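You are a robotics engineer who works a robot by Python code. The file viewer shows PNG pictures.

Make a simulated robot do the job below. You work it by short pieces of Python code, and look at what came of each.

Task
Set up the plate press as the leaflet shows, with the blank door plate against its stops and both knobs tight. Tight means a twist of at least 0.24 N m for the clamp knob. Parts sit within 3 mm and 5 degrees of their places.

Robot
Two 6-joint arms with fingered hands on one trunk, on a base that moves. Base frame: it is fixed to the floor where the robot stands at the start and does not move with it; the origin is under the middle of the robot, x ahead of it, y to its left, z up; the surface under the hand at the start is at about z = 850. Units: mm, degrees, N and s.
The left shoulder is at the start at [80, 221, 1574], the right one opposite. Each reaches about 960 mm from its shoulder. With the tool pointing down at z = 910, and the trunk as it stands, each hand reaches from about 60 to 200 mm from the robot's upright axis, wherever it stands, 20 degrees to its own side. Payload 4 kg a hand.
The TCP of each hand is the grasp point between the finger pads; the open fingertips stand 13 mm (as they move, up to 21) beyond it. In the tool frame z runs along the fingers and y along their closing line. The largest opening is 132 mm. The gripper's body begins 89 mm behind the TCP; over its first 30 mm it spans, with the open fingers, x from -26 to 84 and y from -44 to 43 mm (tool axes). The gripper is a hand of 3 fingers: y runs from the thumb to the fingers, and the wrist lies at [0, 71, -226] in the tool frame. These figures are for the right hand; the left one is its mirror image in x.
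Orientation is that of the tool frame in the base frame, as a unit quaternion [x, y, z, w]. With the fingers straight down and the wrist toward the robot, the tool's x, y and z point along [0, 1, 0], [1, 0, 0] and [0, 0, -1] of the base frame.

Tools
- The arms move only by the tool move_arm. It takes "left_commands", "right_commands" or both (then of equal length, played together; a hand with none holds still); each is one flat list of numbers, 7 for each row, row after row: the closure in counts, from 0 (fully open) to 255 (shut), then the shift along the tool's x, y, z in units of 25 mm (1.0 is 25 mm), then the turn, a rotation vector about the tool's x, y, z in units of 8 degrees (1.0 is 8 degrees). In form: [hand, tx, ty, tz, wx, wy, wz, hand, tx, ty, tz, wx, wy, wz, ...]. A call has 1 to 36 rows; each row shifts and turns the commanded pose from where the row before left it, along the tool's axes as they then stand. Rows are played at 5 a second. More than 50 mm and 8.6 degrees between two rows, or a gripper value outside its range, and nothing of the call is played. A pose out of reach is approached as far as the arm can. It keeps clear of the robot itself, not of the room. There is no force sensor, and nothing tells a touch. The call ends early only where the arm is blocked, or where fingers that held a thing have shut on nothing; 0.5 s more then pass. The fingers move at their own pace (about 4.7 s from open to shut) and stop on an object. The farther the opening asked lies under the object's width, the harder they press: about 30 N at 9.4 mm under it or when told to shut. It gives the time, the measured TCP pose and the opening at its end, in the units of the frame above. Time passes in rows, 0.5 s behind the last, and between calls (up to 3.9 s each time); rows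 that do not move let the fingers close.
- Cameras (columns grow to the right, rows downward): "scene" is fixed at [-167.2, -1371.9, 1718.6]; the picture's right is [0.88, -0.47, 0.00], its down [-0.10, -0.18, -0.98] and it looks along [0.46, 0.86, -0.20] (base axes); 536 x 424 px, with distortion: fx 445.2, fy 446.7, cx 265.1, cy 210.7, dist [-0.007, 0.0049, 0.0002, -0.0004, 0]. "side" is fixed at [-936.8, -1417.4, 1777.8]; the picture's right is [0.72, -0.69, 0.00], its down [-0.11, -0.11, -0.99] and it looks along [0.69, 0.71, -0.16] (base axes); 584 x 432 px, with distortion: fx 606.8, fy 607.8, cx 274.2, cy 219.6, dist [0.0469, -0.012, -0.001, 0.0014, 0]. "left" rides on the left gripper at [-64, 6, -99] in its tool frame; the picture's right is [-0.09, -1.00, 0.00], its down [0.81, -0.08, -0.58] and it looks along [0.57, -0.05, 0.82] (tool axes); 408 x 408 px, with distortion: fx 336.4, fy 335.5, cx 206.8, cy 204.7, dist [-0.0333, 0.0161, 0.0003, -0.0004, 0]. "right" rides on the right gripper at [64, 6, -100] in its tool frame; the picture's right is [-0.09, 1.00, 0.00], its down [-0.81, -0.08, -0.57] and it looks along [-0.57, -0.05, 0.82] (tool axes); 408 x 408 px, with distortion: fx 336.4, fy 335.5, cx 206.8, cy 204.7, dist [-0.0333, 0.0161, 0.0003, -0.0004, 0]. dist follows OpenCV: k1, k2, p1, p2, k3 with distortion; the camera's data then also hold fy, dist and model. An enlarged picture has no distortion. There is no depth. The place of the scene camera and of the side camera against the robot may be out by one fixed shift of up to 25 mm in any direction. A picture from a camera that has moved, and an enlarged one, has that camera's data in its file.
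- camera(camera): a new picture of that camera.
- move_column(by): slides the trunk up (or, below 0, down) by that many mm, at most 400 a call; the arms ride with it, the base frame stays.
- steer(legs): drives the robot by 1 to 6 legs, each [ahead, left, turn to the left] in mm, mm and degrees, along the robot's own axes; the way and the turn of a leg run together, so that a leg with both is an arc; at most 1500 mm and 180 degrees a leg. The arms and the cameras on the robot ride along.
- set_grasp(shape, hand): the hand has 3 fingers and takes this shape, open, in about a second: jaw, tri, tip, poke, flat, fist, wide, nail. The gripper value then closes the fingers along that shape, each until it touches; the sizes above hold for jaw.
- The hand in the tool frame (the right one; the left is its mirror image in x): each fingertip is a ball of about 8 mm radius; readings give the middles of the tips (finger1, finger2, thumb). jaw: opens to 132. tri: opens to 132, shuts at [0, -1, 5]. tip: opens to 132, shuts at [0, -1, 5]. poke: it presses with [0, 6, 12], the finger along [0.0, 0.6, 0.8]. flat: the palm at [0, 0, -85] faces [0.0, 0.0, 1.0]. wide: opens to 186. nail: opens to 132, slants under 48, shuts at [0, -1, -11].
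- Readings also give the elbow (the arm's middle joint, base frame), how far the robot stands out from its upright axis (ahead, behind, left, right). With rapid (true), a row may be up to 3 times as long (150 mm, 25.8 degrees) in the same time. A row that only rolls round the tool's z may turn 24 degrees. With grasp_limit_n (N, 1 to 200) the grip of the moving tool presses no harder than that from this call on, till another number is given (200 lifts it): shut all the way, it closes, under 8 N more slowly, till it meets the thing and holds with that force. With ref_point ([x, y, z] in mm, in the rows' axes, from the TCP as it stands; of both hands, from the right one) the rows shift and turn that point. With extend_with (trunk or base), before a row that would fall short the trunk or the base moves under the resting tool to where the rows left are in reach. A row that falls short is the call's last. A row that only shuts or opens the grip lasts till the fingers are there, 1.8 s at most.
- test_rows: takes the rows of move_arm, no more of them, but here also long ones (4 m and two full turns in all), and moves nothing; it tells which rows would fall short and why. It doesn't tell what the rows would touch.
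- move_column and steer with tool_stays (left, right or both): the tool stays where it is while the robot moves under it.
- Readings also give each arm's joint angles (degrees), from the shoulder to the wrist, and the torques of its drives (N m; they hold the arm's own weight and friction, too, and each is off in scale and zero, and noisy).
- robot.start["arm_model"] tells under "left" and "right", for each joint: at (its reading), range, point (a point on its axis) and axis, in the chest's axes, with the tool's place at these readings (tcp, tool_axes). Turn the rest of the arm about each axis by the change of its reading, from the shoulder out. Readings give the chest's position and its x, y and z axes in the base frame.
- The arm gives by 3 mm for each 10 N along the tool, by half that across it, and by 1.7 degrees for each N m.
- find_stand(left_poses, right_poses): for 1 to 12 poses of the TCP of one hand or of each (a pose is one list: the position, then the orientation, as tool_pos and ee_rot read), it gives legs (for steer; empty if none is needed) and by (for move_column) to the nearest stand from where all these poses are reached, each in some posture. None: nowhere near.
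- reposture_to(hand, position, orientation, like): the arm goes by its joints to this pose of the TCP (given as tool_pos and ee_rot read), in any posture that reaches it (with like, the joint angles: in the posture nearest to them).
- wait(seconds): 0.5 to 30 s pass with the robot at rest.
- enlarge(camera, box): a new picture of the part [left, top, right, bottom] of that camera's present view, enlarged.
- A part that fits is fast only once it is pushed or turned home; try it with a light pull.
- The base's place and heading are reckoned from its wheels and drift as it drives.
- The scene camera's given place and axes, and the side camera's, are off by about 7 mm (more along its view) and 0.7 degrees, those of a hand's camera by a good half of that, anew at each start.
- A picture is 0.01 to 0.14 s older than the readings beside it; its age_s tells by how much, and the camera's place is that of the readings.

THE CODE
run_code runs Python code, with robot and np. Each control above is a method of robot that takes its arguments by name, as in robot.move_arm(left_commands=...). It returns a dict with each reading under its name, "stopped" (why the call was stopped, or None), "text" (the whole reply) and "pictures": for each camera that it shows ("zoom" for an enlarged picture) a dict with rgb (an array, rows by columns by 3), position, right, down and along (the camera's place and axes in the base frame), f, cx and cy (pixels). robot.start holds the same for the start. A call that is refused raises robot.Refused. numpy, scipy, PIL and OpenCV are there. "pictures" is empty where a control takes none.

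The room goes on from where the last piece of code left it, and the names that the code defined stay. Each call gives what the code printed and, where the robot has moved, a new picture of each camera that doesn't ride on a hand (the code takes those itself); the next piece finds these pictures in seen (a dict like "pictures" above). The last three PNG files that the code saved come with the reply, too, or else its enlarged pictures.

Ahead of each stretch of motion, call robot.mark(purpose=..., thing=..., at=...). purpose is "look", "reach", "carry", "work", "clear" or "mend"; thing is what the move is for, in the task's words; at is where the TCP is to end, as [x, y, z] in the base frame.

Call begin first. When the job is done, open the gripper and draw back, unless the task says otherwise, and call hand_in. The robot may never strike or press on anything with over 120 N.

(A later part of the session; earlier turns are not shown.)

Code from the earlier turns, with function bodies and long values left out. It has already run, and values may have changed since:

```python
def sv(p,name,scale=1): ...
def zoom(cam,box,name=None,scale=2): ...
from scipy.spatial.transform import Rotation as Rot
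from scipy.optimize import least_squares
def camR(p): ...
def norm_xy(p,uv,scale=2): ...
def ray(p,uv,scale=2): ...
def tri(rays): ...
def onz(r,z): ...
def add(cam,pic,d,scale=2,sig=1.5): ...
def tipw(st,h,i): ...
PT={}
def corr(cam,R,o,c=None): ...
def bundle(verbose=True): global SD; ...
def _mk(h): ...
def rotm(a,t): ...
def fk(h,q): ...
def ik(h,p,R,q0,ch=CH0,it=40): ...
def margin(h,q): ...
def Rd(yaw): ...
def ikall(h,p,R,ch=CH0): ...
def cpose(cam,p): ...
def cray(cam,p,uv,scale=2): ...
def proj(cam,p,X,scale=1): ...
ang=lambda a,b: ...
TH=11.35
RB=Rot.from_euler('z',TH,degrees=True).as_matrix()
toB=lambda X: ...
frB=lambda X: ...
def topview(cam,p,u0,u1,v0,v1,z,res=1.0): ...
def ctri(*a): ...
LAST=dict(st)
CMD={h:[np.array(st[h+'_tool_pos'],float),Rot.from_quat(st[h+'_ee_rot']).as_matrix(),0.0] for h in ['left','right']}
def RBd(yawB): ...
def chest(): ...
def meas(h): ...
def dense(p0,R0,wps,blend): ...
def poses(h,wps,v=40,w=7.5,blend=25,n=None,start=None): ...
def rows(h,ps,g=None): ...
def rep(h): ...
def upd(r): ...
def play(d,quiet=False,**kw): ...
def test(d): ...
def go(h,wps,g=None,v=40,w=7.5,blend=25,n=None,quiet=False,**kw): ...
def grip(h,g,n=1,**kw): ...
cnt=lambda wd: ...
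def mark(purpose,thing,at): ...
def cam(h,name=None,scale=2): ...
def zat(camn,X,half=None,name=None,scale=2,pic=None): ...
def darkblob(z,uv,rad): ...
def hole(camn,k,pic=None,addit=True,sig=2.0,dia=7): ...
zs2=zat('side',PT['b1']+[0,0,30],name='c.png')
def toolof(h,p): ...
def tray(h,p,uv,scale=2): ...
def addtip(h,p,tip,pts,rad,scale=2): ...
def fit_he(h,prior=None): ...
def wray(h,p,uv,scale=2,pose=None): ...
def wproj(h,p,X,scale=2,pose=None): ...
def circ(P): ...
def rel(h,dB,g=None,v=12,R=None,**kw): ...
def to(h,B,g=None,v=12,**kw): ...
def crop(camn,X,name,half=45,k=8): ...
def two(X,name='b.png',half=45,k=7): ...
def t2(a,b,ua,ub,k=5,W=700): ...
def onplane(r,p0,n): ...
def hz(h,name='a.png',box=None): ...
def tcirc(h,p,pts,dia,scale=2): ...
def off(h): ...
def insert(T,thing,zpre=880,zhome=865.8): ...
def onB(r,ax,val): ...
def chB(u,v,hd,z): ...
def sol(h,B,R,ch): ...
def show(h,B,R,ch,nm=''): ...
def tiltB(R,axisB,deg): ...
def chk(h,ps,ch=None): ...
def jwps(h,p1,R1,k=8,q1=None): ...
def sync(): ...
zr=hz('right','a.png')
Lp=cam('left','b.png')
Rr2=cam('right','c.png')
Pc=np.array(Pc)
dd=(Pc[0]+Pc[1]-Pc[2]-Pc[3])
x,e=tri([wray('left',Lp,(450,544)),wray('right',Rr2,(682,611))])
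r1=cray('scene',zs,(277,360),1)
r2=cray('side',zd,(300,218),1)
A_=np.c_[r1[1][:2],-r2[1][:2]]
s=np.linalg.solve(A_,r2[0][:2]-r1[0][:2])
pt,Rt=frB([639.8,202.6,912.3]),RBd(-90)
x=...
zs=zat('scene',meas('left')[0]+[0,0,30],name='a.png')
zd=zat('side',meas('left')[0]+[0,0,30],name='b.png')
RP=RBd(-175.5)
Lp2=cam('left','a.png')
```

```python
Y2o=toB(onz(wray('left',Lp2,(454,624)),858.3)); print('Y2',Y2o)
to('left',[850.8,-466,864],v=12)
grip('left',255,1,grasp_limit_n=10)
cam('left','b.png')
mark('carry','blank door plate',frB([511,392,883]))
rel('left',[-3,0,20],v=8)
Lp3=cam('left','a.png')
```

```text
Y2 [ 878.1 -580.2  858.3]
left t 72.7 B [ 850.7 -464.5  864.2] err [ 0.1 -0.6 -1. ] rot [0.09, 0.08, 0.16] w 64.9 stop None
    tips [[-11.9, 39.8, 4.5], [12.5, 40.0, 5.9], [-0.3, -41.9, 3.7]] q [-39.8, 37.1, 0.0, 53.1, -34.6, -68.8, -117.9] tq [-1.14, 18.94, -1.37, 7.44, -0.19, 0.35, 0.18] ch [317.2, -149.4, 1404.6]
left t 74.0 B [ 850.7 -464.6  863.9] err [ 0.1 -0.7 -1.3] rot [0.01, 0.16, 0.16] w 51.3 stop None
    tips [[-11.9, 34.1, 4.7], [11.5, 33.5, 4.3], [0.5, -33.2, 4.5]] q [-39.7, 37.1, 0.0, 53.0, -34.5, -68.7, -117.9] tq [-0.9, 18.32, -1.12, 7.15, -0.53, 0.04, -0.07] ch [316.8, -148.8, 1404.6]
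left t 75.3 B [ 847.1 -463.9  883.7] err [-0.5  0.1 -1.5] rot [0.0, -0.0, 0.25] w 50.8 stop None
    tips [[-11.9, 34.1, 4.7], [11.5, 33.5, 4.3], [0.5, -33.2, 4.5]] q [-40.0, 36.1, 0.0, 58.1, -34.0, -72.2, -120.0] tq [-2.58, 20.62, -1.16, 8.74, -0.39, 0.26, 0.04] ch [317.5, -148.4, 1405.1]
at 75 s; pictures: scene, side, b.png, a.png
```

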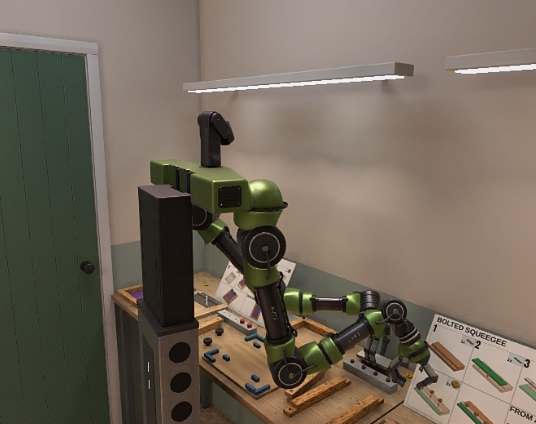

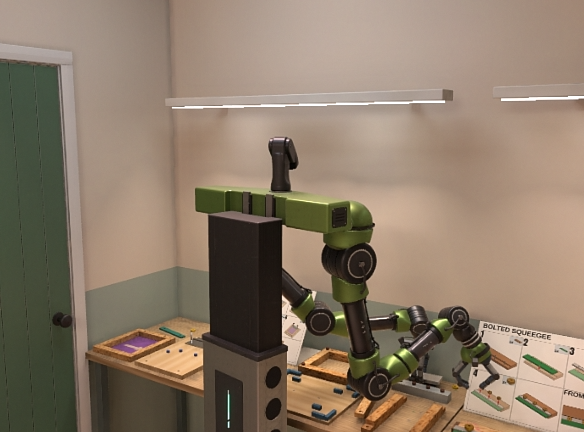

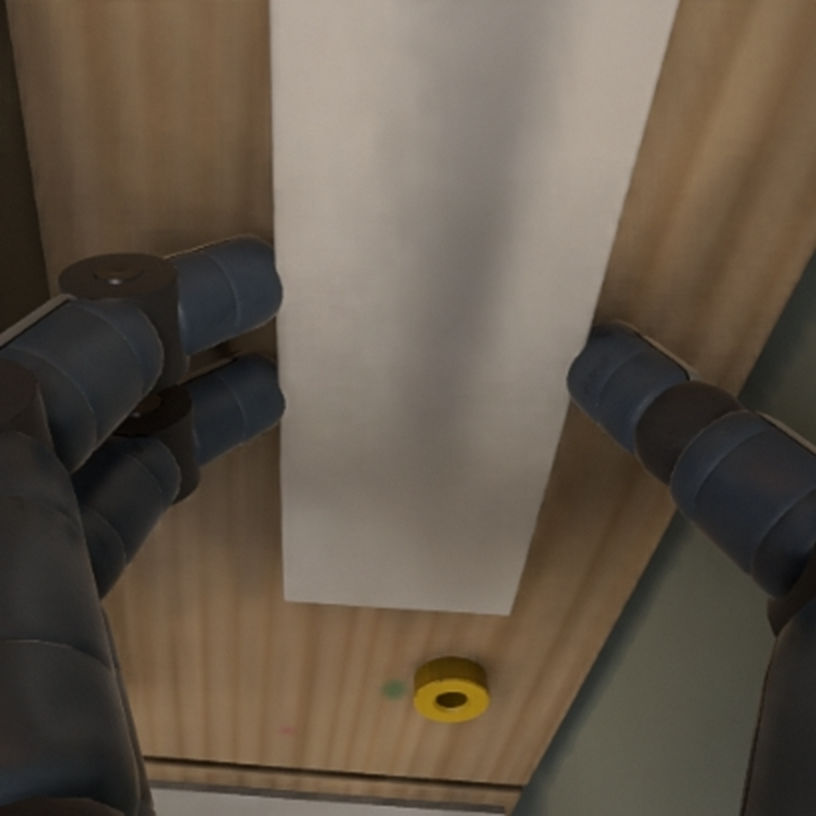

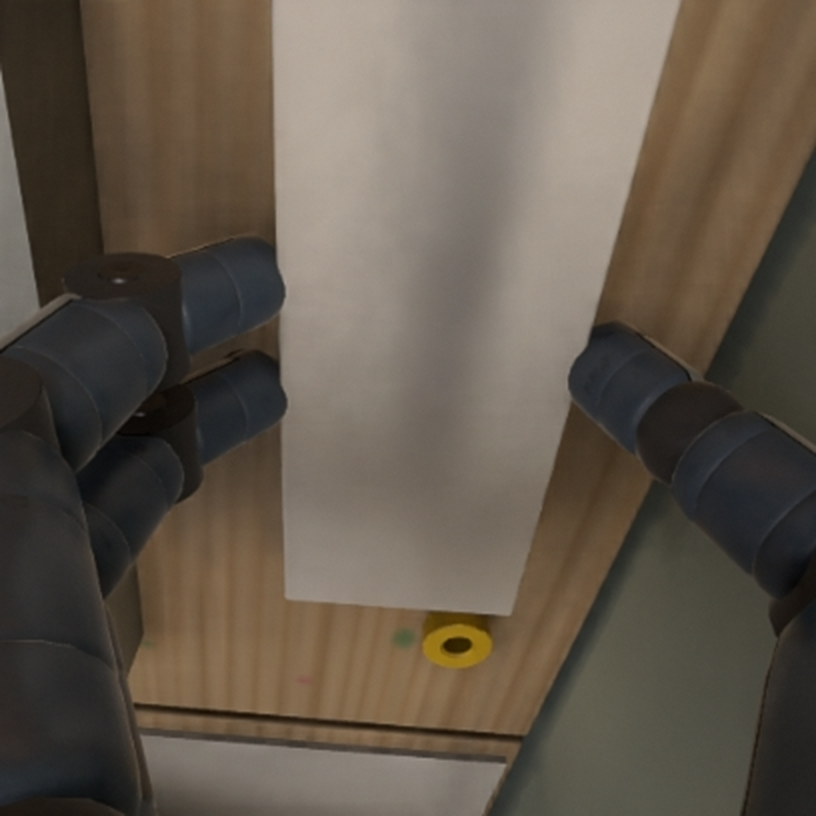

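```python
pt,Rt=meas('left')
PLT=np.array([onz(tray('left',Lp3,uv),1.6) for uv in [(287,600),(512,615),(274,2),(679,2)]]); print(PLT)
def with_start(h,p,R,f):
    old=CMD[h][:]; oq=LAST[h+'_joint angles']; q=sol(h,toB(p),R,chest())
    CMD[h][0],CMD[h][1]=p,R; LAST[h+'_joint angles']=[q[0],q[1],0,*q[2:]]
    try: return f()
    finally: CMD[h]=old; LAST[h+'_joint angles']=oq
ch=chest()
pA=frB([730,-380,945]); RA=RBd(-150); pE=frB([652,-37,945]); RE=RBd(125)
qA=sol('left',toB(pA),RA,ch); qE=sol('left',toB(pE),RE,ch); print(qA,qE)
wl=[(CMD['left'][0]+frB([-15,0,45]),None),(pA,RA)]
for s in np.linspace(0,1,11)[1:]:
    q=qA+(qE-qA)*s; q[4]+=(-108-q[4])*np.sin(np.pi*s)
    x,R,_,_=fk('left',q); R=Rot.from_matrix(ch[1]@R).as_matrix()
    p=pA+(pE-pA)*s+np.array([0,0,25])*np.sin(np.pi*s)
    wl.append((p,R))
pl=poses('left',wl,w=8.2,blend=40); print(len(pl)); chk('left',pl)
box=np.array([[x,y,z] for x in (-72,72) for y in (-28,28) for z in (13,)]+[[0,-72,-45],[22,75,-45],[-22,75,-45],[-85,6,-100]])
for p,R in pl[::3]:
    X=toB(p+box@R.T); print(toB(p),'tilt',round(np.degrees(np.arccos(-R[2,2]))),'zmin',X[:,2].min().round(),'leaf',(714+(X[:,2]-858)*0.58-X[:,0]).min().round(),'vmax',X[:,1].max().round())
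```

```text
[[ 69.1  27.9   1.6]
 [ 70.2 -26.6   1.6]
 [-54.3  27.4   1.6]
 [-59.3 -26.5   1.6]]
[ -45.3   19.7   94.6  -41.7 -106.1 -108.6] [ 18.7 -21.9 139.8  35.1 -95.6 128.1]
41
left [40, 33, 26, 18, 11, 8, 6, 4, 3, 2, 1, 1, 0, -1, -1, -1, -1, -1, 0, 0, 0, 1, 2, 3, 4, 5, 6, 7, 8, 7, 7, 7, 6, 6, 6, 6, 6, 6, 6, 7, 7] [ 19. -22. 140.  35. -96. 128.]
[ 841.3 -463.9  904.1] tilt 0 zmin 891.0 leaf -146.0 vmax -380.0
[ 765.9 -409.4  939.8] tilt 0 zmin 927.0 leaf -64.0 vmax -332.0
[ 725.7 -361.1  949.2] tilt 9 zmin 924.0 leaf -31.0 vmax -288.0
[ 718.9 -331.1  955.7] tilt 23 zmin 915.0 leaf -24.0 vmax -254.0
[ 712.2 -301.6  961.2] tilt 34 zmin 913.0 leaf -13.0 vmax -217.0
[ 705.5 -272.1  965.6] tilt 42 zmin 917.0 leaf 6.0 vmax -195.0
[ 698.8 -242.8  968.5] tilt 47 zmin 925.0 leaf 28.0 vmax -178.0
[ 692.1 -213.3  969.7] tilt 48 zmin 936.0 leaf 48.0 vmax -140.0
[ 685.4 -184.   969.1] tilt 47 zmin 933.0 leaf 68.0 vmax -109.0
[ 678.8 -154.6  966.7] tilt 43 zmin 924.0 leaf 53.0 vmax -77.0
[ 672.1 -125.3  962.9] tilt 35 zmin 918.0 leaf 44.0 vmax -59.0
[665.5 -96.3 957.8] tilt 26 zmin 917.0 leaf 36.0 vmax -35.0
[658.9 -67.4 951.8] tilt 14 zmin 921.0 leaf 30.0 vmax -0.0
[652.9 -40.8 945.8] tilt 2 zmin 930.0 leaf 29.0 vmax 33.0
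at 75 s; pictures: none, as the robot has not moved
```

```python
wl=[(CMD['left'][0]+frB([-10,0,50]),None),(frB([611,-194,945]),RBd(-187))]
RY=tiltB(RBd(110),[0,1,0],-3); print(toB(RY[:,2]))
wr=[(frB([700,-570,945]),None),(frB([840,-558,915]),RY),(frB([872,-578,882]),RY)]
pl=poses('left',wl,v=35,blend=30); pr=poses('right',wr,v=30,blend=40)
lag=7
pr=[tuple(CMD['right'][:2])]*lag+pr; pl=pl+[pl[-1]]*(len(pr)-len(pl)); print(len(pl))
d={'left':(pl,None),'right':(pr,cnt(28))}
for h in d: chk(h,d[h][0])
r=test(d)
if 'every row' in r['text']:
    mark('reach','yellow spacer',frB([879,-582,849]))
    play(d)
    zr=hz('right','a.png'); Rr3=cam('right','c.png'); two(frB(Y2o)+[0,0,50],half=100,k=3)
```

```text
[ 0.1 -0.  -1. ]
19
left [41, 35, 32, 30, 28, 26, 25, 25, 24, 19, 14, 10, 9, 9, 9, 9, 9, 9, 9] [ -40.  -20.  138.  -27.  -88. -142.]
right [26, 26, 26, 26, 26, 26, 26, 26, 24, 22, 21, 20, 21, 23, 25, 27, 31, 34, 36] [  -3.   24.   78.  -35.  -79. -117.]
every row is in reach
left fingertips at the last pose, as now bent (base frame): [[602.0, -61.0, 938.0], [604.0, -85.0, 938.0], [670.0, -68.0, 939.0]]
right fingertips at the last pose, as now bent (base frame): [[946.0, -383.0, 891.0], [967.0, -370.0, 893.0], [981.0, -416.0, 894.0]]
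left t 80.2 B [ 610.2 -194.5  945.6] err [-0.8 -0.5  0.6] rot [0.12, 0.23, -0.05] w 50.2 stop None
    tips [[-11.9, 34.0, 4.5], [12.3, 33.2, 6.1], [0.2, -33.6, 4.3]] q [-41.4, -19.6, 0.0, 138.5, -27.2, -88.7, -141.5] tq [-1.48, 2.1, -0.52, 7.76, -0.34, 0.54, 0.26] ch [317.7, -146.8, 1404.2]
right t 80.2 B [ 871.5 -578.4  881.1] err [-0.5 -0.4 -0.9] rot [-0.35, -0.01, 0.22] w 27.5 stop None
    tips [[11.6, 21.6, -10.6], [-12.0, 22.5, -11.0], [0.9, -23.3, -12.4]] q [-3.2, 22.8, 0.0, 79.1, -35.1, -79.5, -117.5] tq [-1.15, 17.56, 0.26, 7.35, -0.35, 0.53, 0.23] ch [317.7, -146.8, 1404.2]
at 80 s; pictures: scene, side, a.png, c.png, b.png
```

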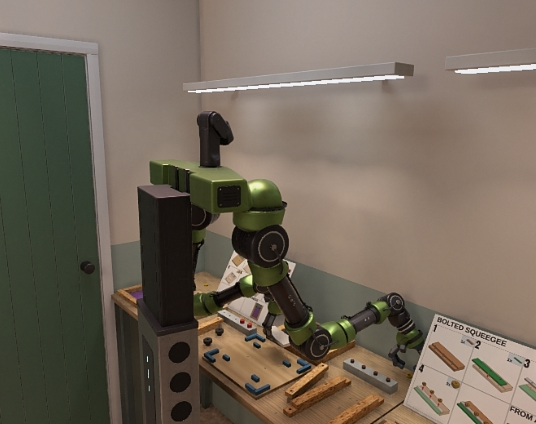

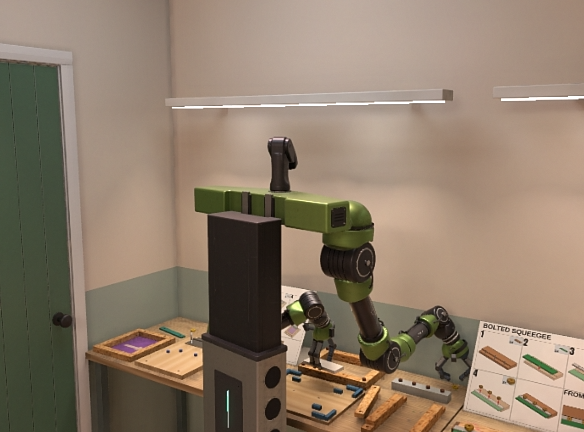

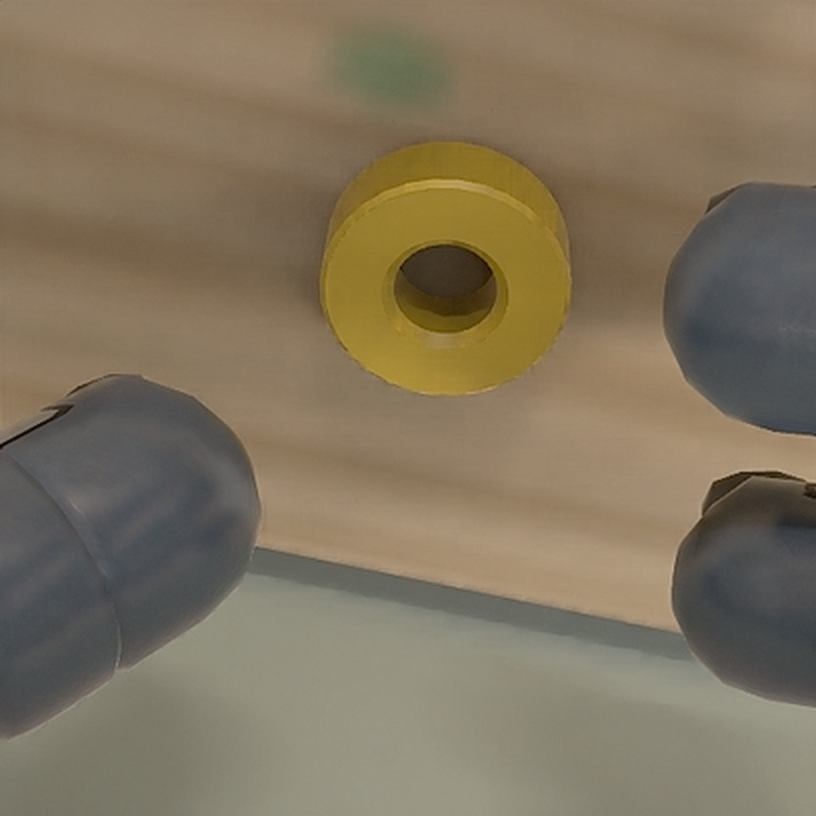

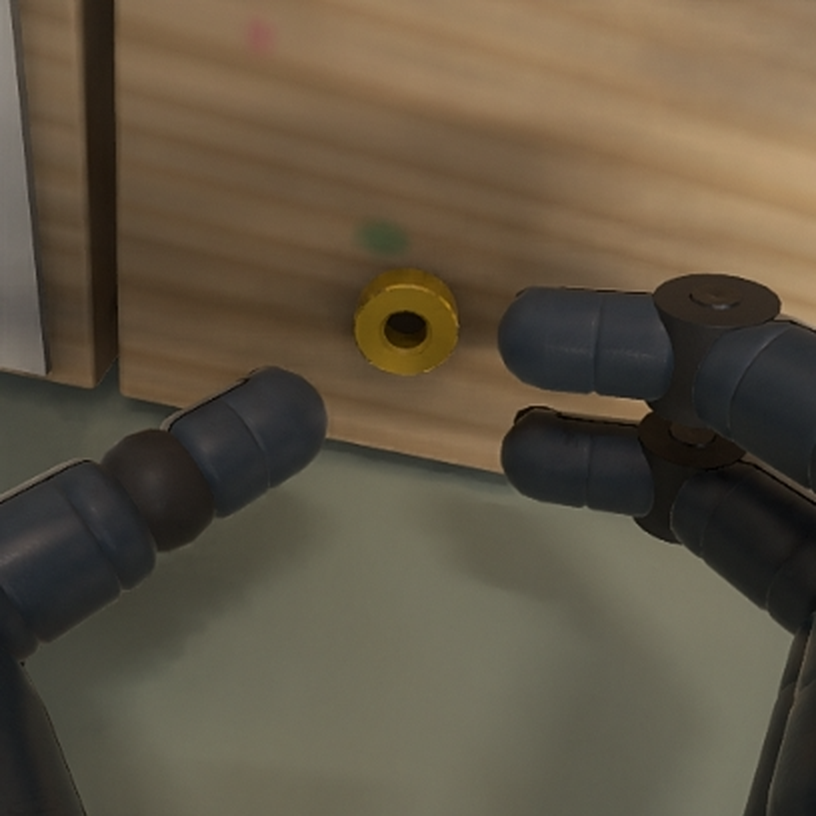

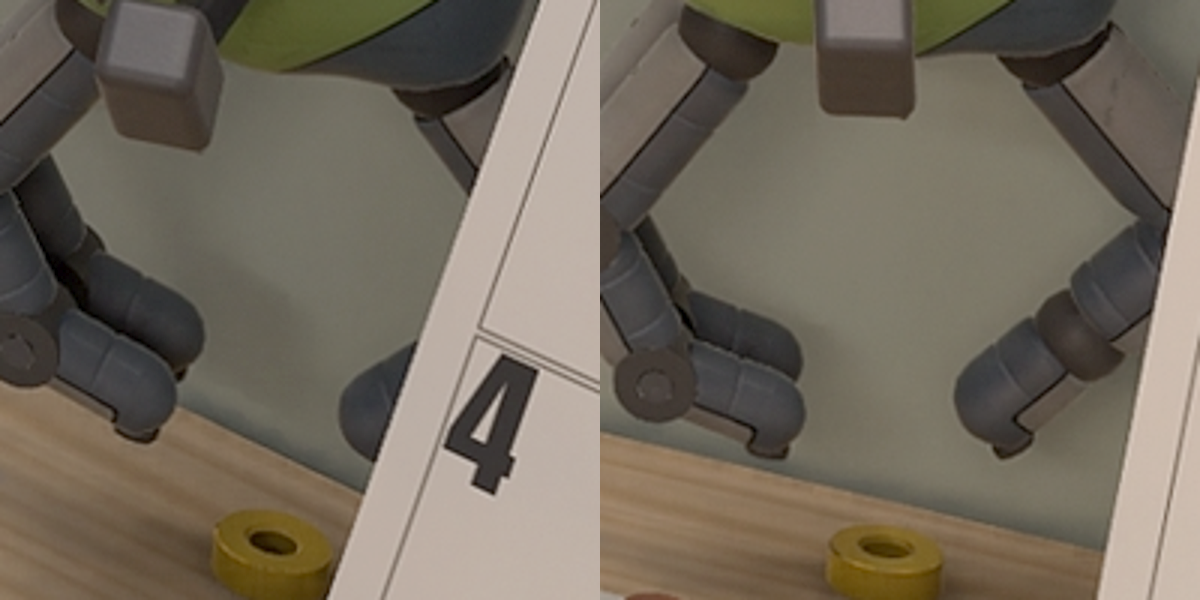

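```python
pt,Rt=meas('right')
for zz in (856,858,860):
    c,d=circ([onz(wray('right',zr,uv),zz) for uv in [(320,285),(571,285),(446,395),(355,362),(537,360)]]); print(toB(c),d,Rt.T@(c-pt))
c,d=circ([onz(wray('right',zr,uv),857.8) for uv in [(320,285),(571,285),(446,395),(355,362),(537,360)]])
g=toB(c-RY@np.array([0,2,-8.5])); print(g)
to('right',[g[0],g[1],847.8],cnt(24),v=14)
grip('right',255,1,grasp_limit_n=5)
hz('right','c.png')
mark('carry','yellow spacer',PT['SRb'])
rel('right',[0,0,12],v=6)
zr=hz('right','a.png'); two(frB(Y2o)+[0,0,15]);
```

```text
[ 878.1 -578.9  856. ] 22.492487151662782 [-4.9 -2.1 25.4]
[ 876.9 -579.1  858. ] 22.12767071704238 [-3.8 -2.  23.4]
[ 875.7 -579.4  860. ] 21.7628542821609 [-2.6 -1.9 21.3]
[ 878.2 -581.   849.3]
right t 81.5 B [ 878.6 -581.7  848.3] err [-0.1 -1.1 -0.4] rot [-0.35, -0.01, 0.22] w 24.4 stop None
    tips [[11.6, 20.9, -11.8], [-11.9, 19.2, -11.5], [0.3, -21.2, -12.3]] q [-3.0, 24.0, 0.0, 71.6, -35.9, -74.3, -113.9] tq [-1.31, 16.15, 0.49, 7.48, -0.39, 0.53, 0.31] ch [317.4, -146.7, 1404.2]
right t 82.6 B [ 878.1 -582.1  847.9] err [-0.6 -1.5 -0.8] rot [-0.35, -0.01, 0.22] w 14.7 stop None
    tips [[12.1, 14.9, -10.7], [-12.2, 15.4, -11.3], [-0.4, -16.1, -13.7]] q [-2.9, 23.9, 0.0, 71.8, -35.9, -74.3, -114.0] tq [-1.58, 16.14, 0.37, 7.39, -0.26, 0.34, 0.29] ch [317.7, -146.9, 1404.2]
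right t 83.8 B [ 878.  -582.5  859.6] err [-0.6 -1.9 -1.1] rot [-0.35, -0.01, 0.22] w 14.8 stop None
    tips [[12.1, 14.9, -10.7], [-12.2, 15.4, -11.3], [-0.2, -14.7, -12.3]] q [-2.9, 23.9, 0.0, 73.7, -35.5, -75.9, -115.2] tq [-1.47, 17.58, 0.48, 8.26, -0.49, 0.34, 0.26] ch [317.7, -146.8, 1404.2]
at 84 s; pictures: scene, side, c.png, a.png, b.png
```

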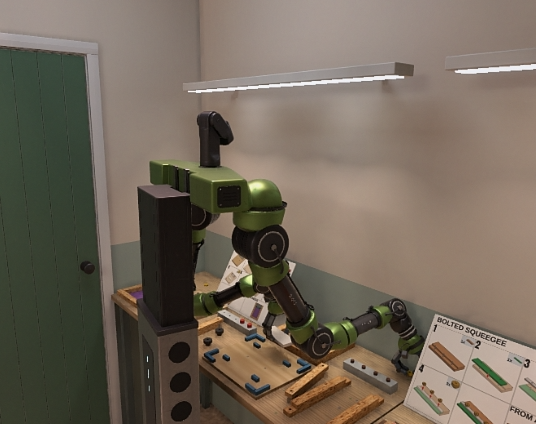

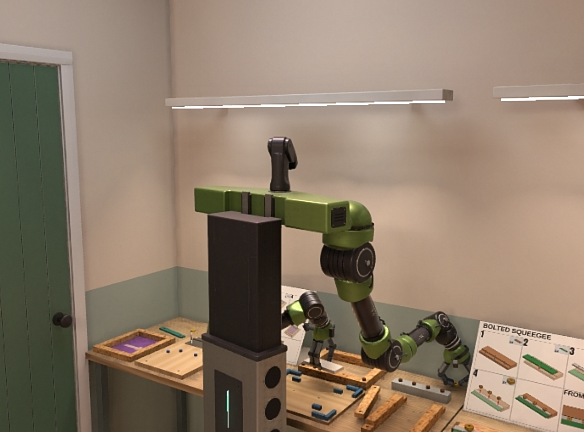

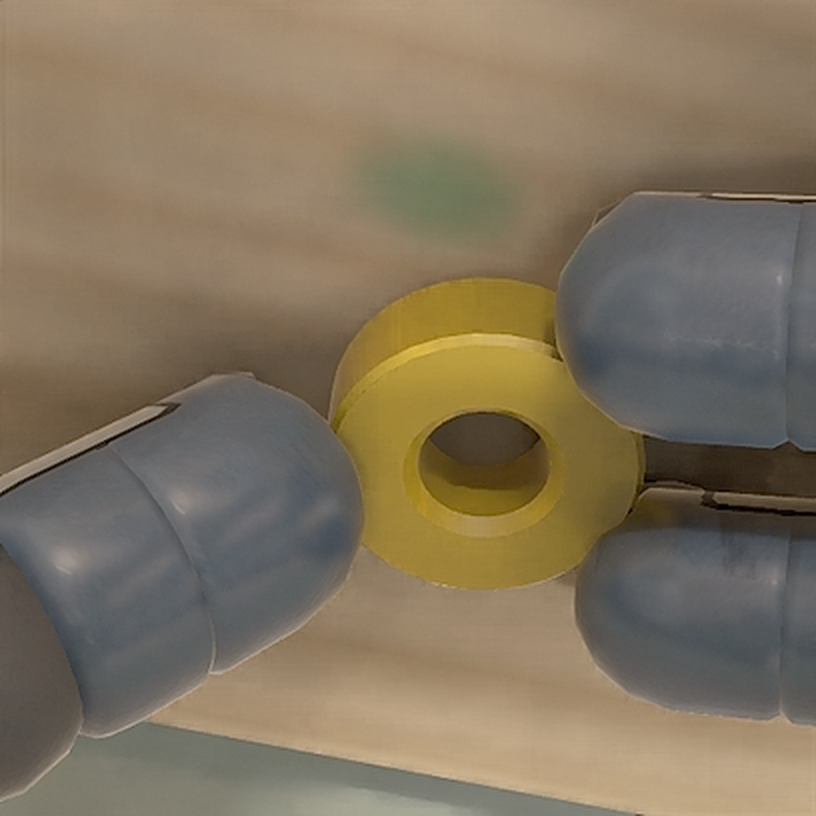

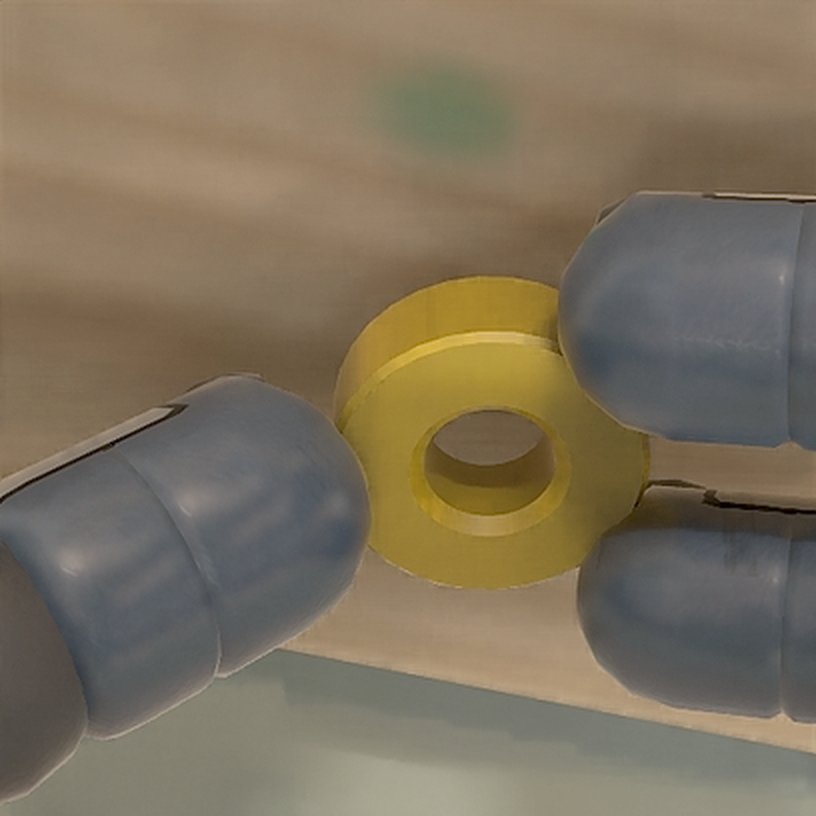

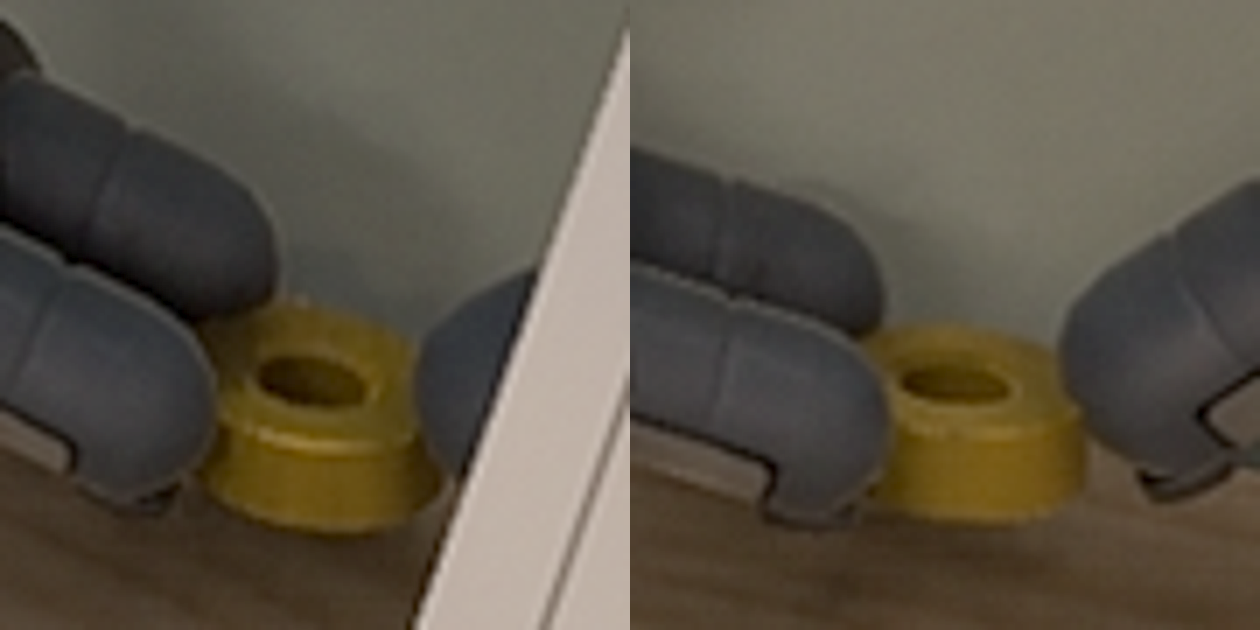

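```python
go('right',[(frB([850,-556,912]),None),(frB([700,-560,930]),None),(frB([600,-750,930]),None)],v=35,blend=40)
zr2=hz('right','a.png'); Lp4=cam('left','b.png')
```

```text
right t 87.1 B [ 600.2 -752.2  930.5] err [ 0.2 -2.2  0.5] rot [-0.12, 0.0, 0.22] w 13.3 stop None
    tips [[12.1, 14.9, -10.7], [-12.2, 15.4, -11.3], [0.3, -16.1, -12.2]] q [33.8, -1.4, 0.0, 119.2, -14.4, -78.9, -156.3] tq [-1.34, 7.36, 0.35, 7.87, -0.29, 0.83, 0.27] ch [316.2, -147.1, 1404.6]
at 87 s; pictures: scene, side, a.png, b.png
```

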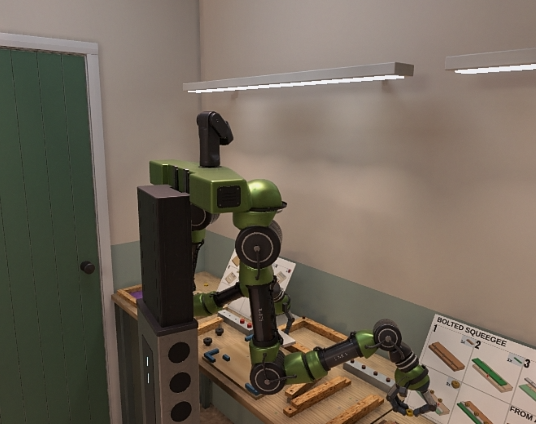

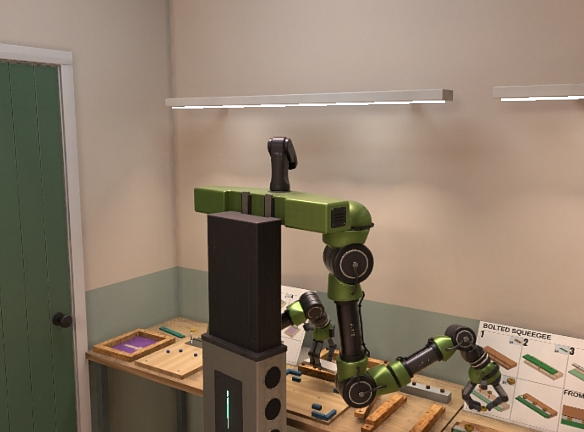

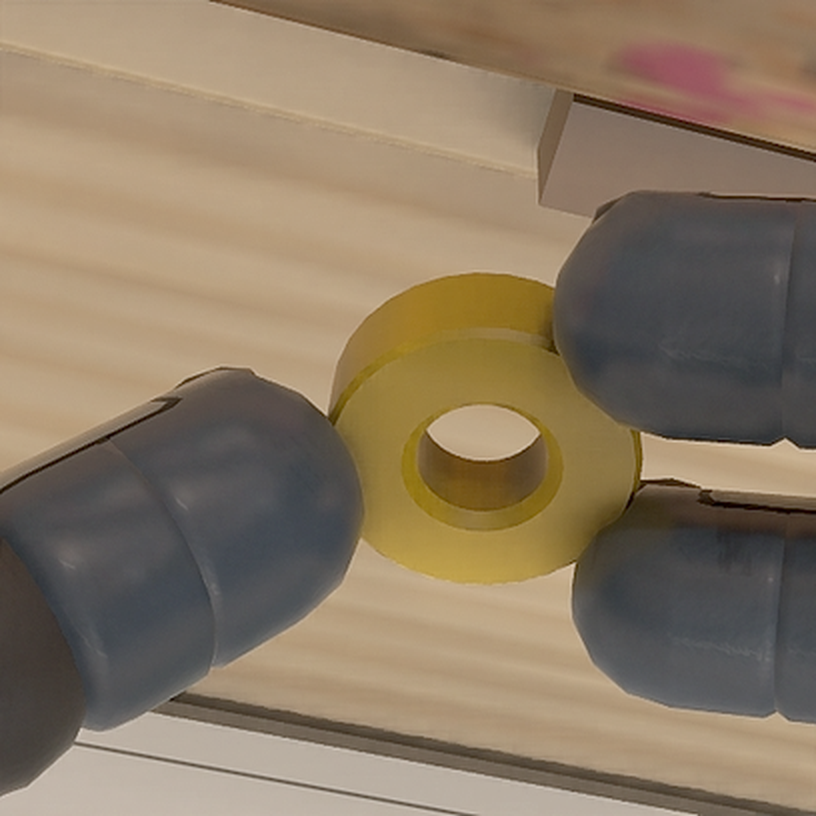

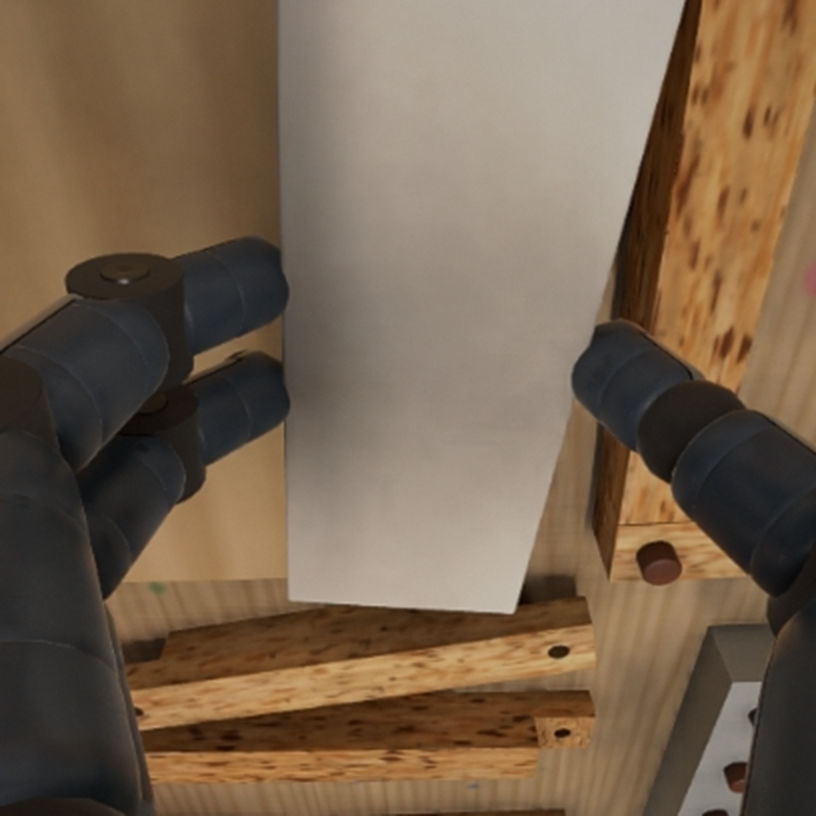

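```python
def drive(u,v,hd,**kw):
    x,y,h0=LAST['robot x, y, heading']; dth=hd+TH-h0; dd=frB([u,v,0])[:2]-[x,y]
    a=np.radians(h0+dth/2); leg=np.array([[np.cos(a),np.sin(a)],[-np.sin(a),np.cos(a)]])@dd/np.sinc(np.radians(dth/2)/np.pi)
    r=upd(robot.steer(legs=[[float(leg[0]),float(leg[1]),float(dth)]],**kw)); print(leg,dth,r['stopped'],toB([*r['robot x, y, heading'][:2],0]),r['robot x, y, heading'][2]-TH)
    sync(); rep('left'); rep('right')
ch=chB(130,262,0,1404)
show('left',[511,392,882],RBd(-179.9),ch); show('left',[640,22,895],RBd(-170),ch); show('left',[400,477,882],RBd(-120),ch);show('left',[400,477,915],RBd(-120),ch); show('left',[400,307,882],RBd(-150),ch); show('left',[794,591,850],RBd(-120),ch); show('left',[631,452,935],RBd(-120),ch); show('right',[631,332,935],RBd(130),ch)
mark('carry','blank door plate',frB([511,392,883]))
drive(120,265,0)
Lp5=cam('left','a.png'); zr2=hz('right','b.png')
```

```text
left [511, 392, 882] (13, [-21, -19, 127, -14, -71, -159])
 left [640, 22, 895] (37, [-52, 36, 60, -36, -78, -116])
 left [400, 477, 882] (11, [-22, -33, 136, -40, -95, -104])
 left [400, 477, 915] (6, [-22, -32, 141, -40, -100, -108])
 left [400, 307, 882] (13, [-58, -20, 128, -41, -102, -103])
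 left [794, 591, 850] (44, [5, 28, 66, -34, -71, -121])
 left [631, 452, 935] (14, [-13, 6, 111, -39, -101, -120])
 right [631, 332, 935] (7, [-43, 23, 88, -42, -108, -102])
[-207.7  456.8] 11.15 None [112.9 262.5   0. ] 0.8499999999999996
left t 90.2 B [438.4 346.3 944.7] err [0. 0. 0.] rot [0.0, 0.0, 0.0] w 50.2 stop None
    tips [[-11.9, 34.0, 4.5], [12.3, 33.2, 6.1], [0.2, -33.6, 4.3]] q [-41.2, -19.4, 0.0, 138.3, -27.1, -88.6, -141.6] tq [-1.38, 2.72, -0.98, 8.09, -0.41, 0.32, -0.03] ch [63.2, 285.2, 1403.8]
right t 90.2 B [ 542.9 -200.2  928.2] err [0. 0. 0.] rot [0.0, 0.0, 0.0] w 13.3 stop None
    tips [[12.1, 14.9, -10.7], [-12.2, 15.4, -11.3], [0.3, -16.1, -12.2]] q [33.7, -1.4, 0.0, 119.2, -14.5, -78.9, -156.2] tq [-1.28, 8.6, 0.39, 7.45, -0.04, 0.59, 0.28] ch [63.2, 285.2, 1403.8]
at 90 s; pictures: scene, side, a.png, b.png
```

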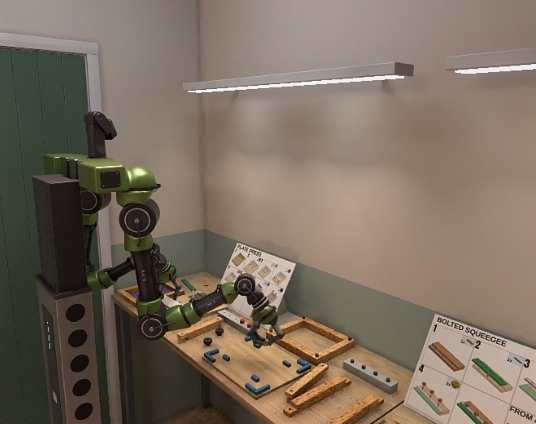

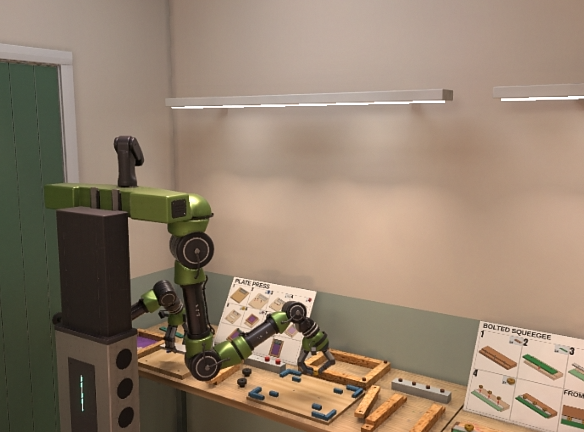

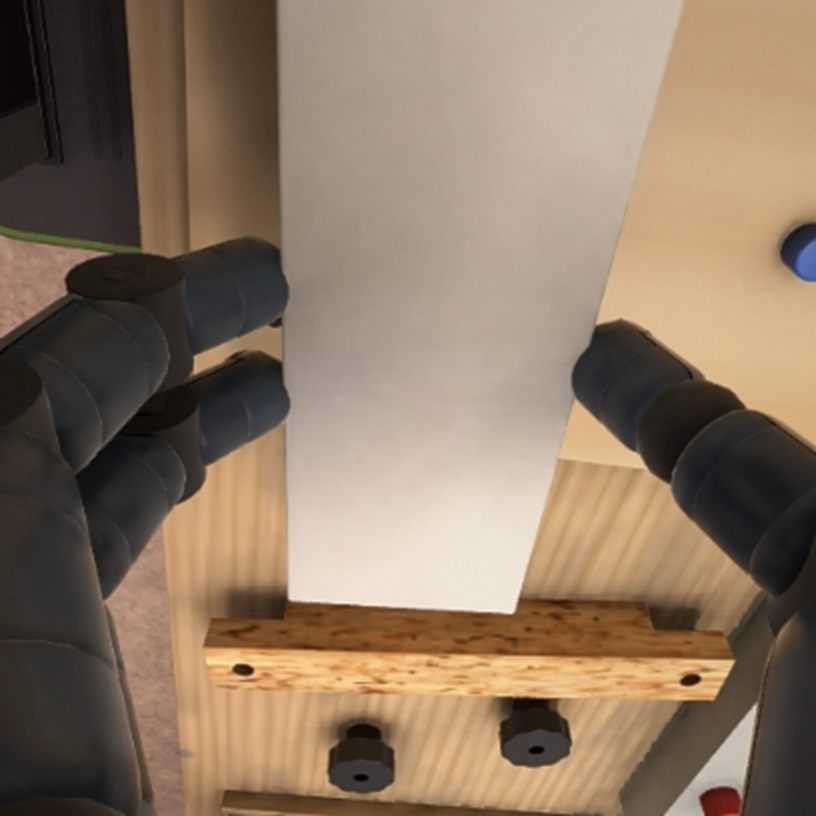

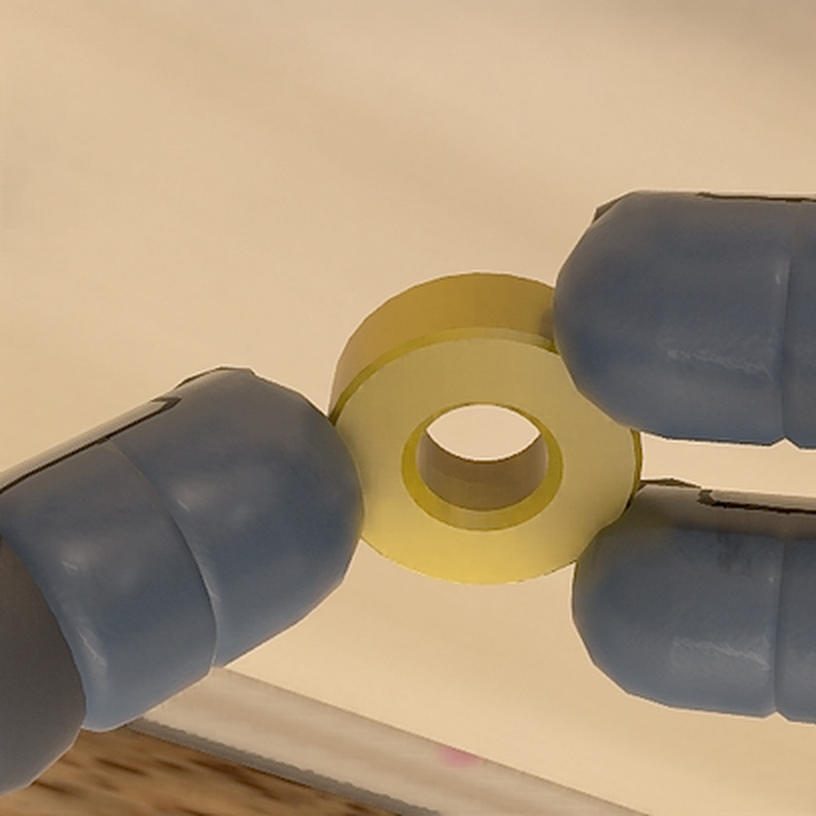

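```python
def cmp(h,p,d,scale=2):
    for k,uv in d.items():
        x=onz(wray(h,p,uv,scale),PT[k][2]); print(k,toB(x),toB(x-PT[k]))
cmp('left',Lp5,{'W1':(242,670),'W2':(690,680),'K1':(536,749),'K2':(361,777)})
print('C left edge',toB(onz(wray('left',Lp5,(783,256)),876.5)),toB(PT['C']))
print('right edge',[toB(onz(wray('left',Lp5,uv),868.3)) for uv in [(562,459),(650,468)]],'front',[toB(onz(wray('left',Lp5,uv),868.3)) for uv in [(184,2),(189,248)]],toB(PT['BcT']))
PLT=np.array([onz(tray('left',Lp5,uv),1.6) for uv in [(289,600),(516,614),(279,2),(683,2)]]); print(PLT)
two(meas('left')[0]-[0,0,20],half=140,k=2);
```

```text
W1 [396.9 146.1 880.7] [2.  0.4 0. ]
W2 [587.  171.7 880.7] [2.9 4.3 0. ]
K1 [541.5  94.6 874.9] [3.9 3.3 0. ]
K2 [459.7  51.5 874.9] [4.7 0.2 0. ]
C left edge [534.2 356.7 876.5] [545.4 353.4 868.3]
right edge [array([500. , 271.5, 868.3]), array([531.7, 273. , 868.3])] front [array([373.7, 387.2, 868.3]), array([374.3, 326.7, 868.3])] [376.1 268.2 868.3]
[[ 69.1  27.5   1.6]
 [ 69.7 -27.5   1.6]
 [-54.3  26.8   1.6]
 [-59.3 -27.    1.6]]
at 90 s; pictures: b.png
```

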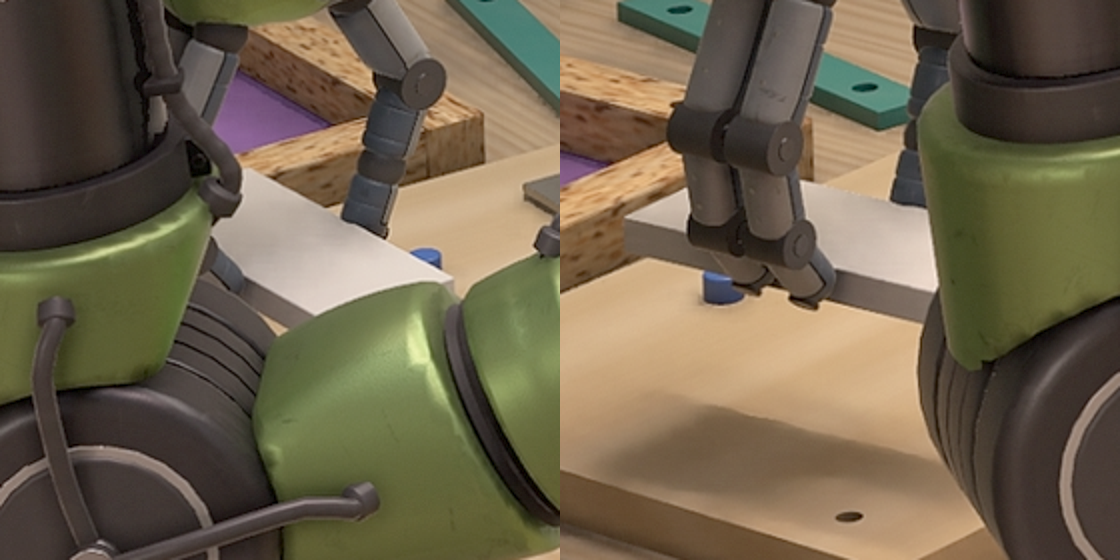

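```python
RW=RB.copy(); wB=lambda X: np.asarray(X,float)@RW; Bw=lambda X: np.asarray(X,float)@RW.T
PB={k:wB(v) for k,v in PT.items()}
OO=np.zeros(3)
oB=lambda X: (np.asarray(X,float)-OO)@RB
Bo=lambda X: np.asarray(X,float)@RB.T+OO
def register(pairs,fixyaw=None):
    global RB,TH,OO
    O=np.array([p[0][:2] for p in pairs]); B=np.array([p[1][:2] for p in pairs]); W=np.array([p[2] if len(p)>2 else [1,1] for p in pairs],float)
    def res(x):
        R=Rot.from_euler('z',x[2],degrees=True).as_matrix()[:2,:2]; e=(((O-x[:2])@R-B)*W).ravel()
        return e if fixyaw is None else np.r_[e,(x[2]-TH)/fixyaw]
    s=least_squares(res,[*OO[:2],TH]); print('reg',np.round(s.x,2).tolist(),np.round(s.fun,1))
    TH=s.x[2]; RB=Rot.from_euler('z',TH,degrees=True).as_matrix(); OO=np.r_[s.x[:2],0]
def to(h,B,g=None,v=12,**kw): return rel(h,np.array(B,float)-oB(meas(h)[0]),g,v,**kw)
def rep(h):
    p,R=meas(h); e=np.degrees(Rot.from_matrix(RB.T@R@CMD[h][1].T@RB).as_rotvec()); y=toB(R[:,1])
    print(h,'t',LAST['time'],'B',oB(p),'yaw %.1f'%np.degrees(np.arctan2(y[1],y[0])),'err',toB(p-CMD[h][0]),'rot',np.round(e,2).tolist(),'w',LAST[h+'_gripper_width'],'stop',LAST['stopped'])
    print('    tips',LAST[h+'_fingertips'],'q',LAST[h+'_joint angles'],'tq',LAST[h+'_joint torques'],'chz',LAST['chest position'][2])
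W=lambda h,p,uv,z,scale=2: onz(wray(h,p,uv,scale),z)
prs=[(W('left',Lp5,uv,PB[k][2]),PB[k],w) for k,uv,w in [('W1',(242,670),[1,1]),('W2',(690,680),[1,1]),('K1',(536,749),[.7,.5]),('K2',(361,777),[.7,.5])]]
prs+=[(W('left',Lp5,(783,256),876.5),PB['C']-[7,0,0],[1,0.7]),(W('left',Lp5,(184,2),868.3),[376.1,387],[1,0])]
register(prs)
go('left',[(Bo([504,386,903]),RBd(-180))],v=30)
Lp6=cam('left','a.png'); two(Bw([510,420,880]),half=140,k=2);
```

```text
reg [7.96, -8.34, 12.75] [-0.4  0.5  1.  -0.2  0.1 -0.  -0.1 -0.6 -1.6 -0.   1.   0. ]
left t 91.7 B [503.4 388.  902.4] yaw -180.0 err [-0.6  2.  -0.6] rot [-0.05, 0.25, 0.0] w 50.2 stop None
    tips [[-11.9, 34.0, 4.5], [12.3, 33.2, 6.1], [0.2, -33.6, 4.3]] q [-24.3, -17.1, 0.0, 129.3, -16.1, -75.6, -156.3] tq [-1.0, 4.68, -1.1, 8.33, -0.09, 0.48, 0.03] chz 1404.2
at 92 s; pictures: scene, side, a.png, b.png
```

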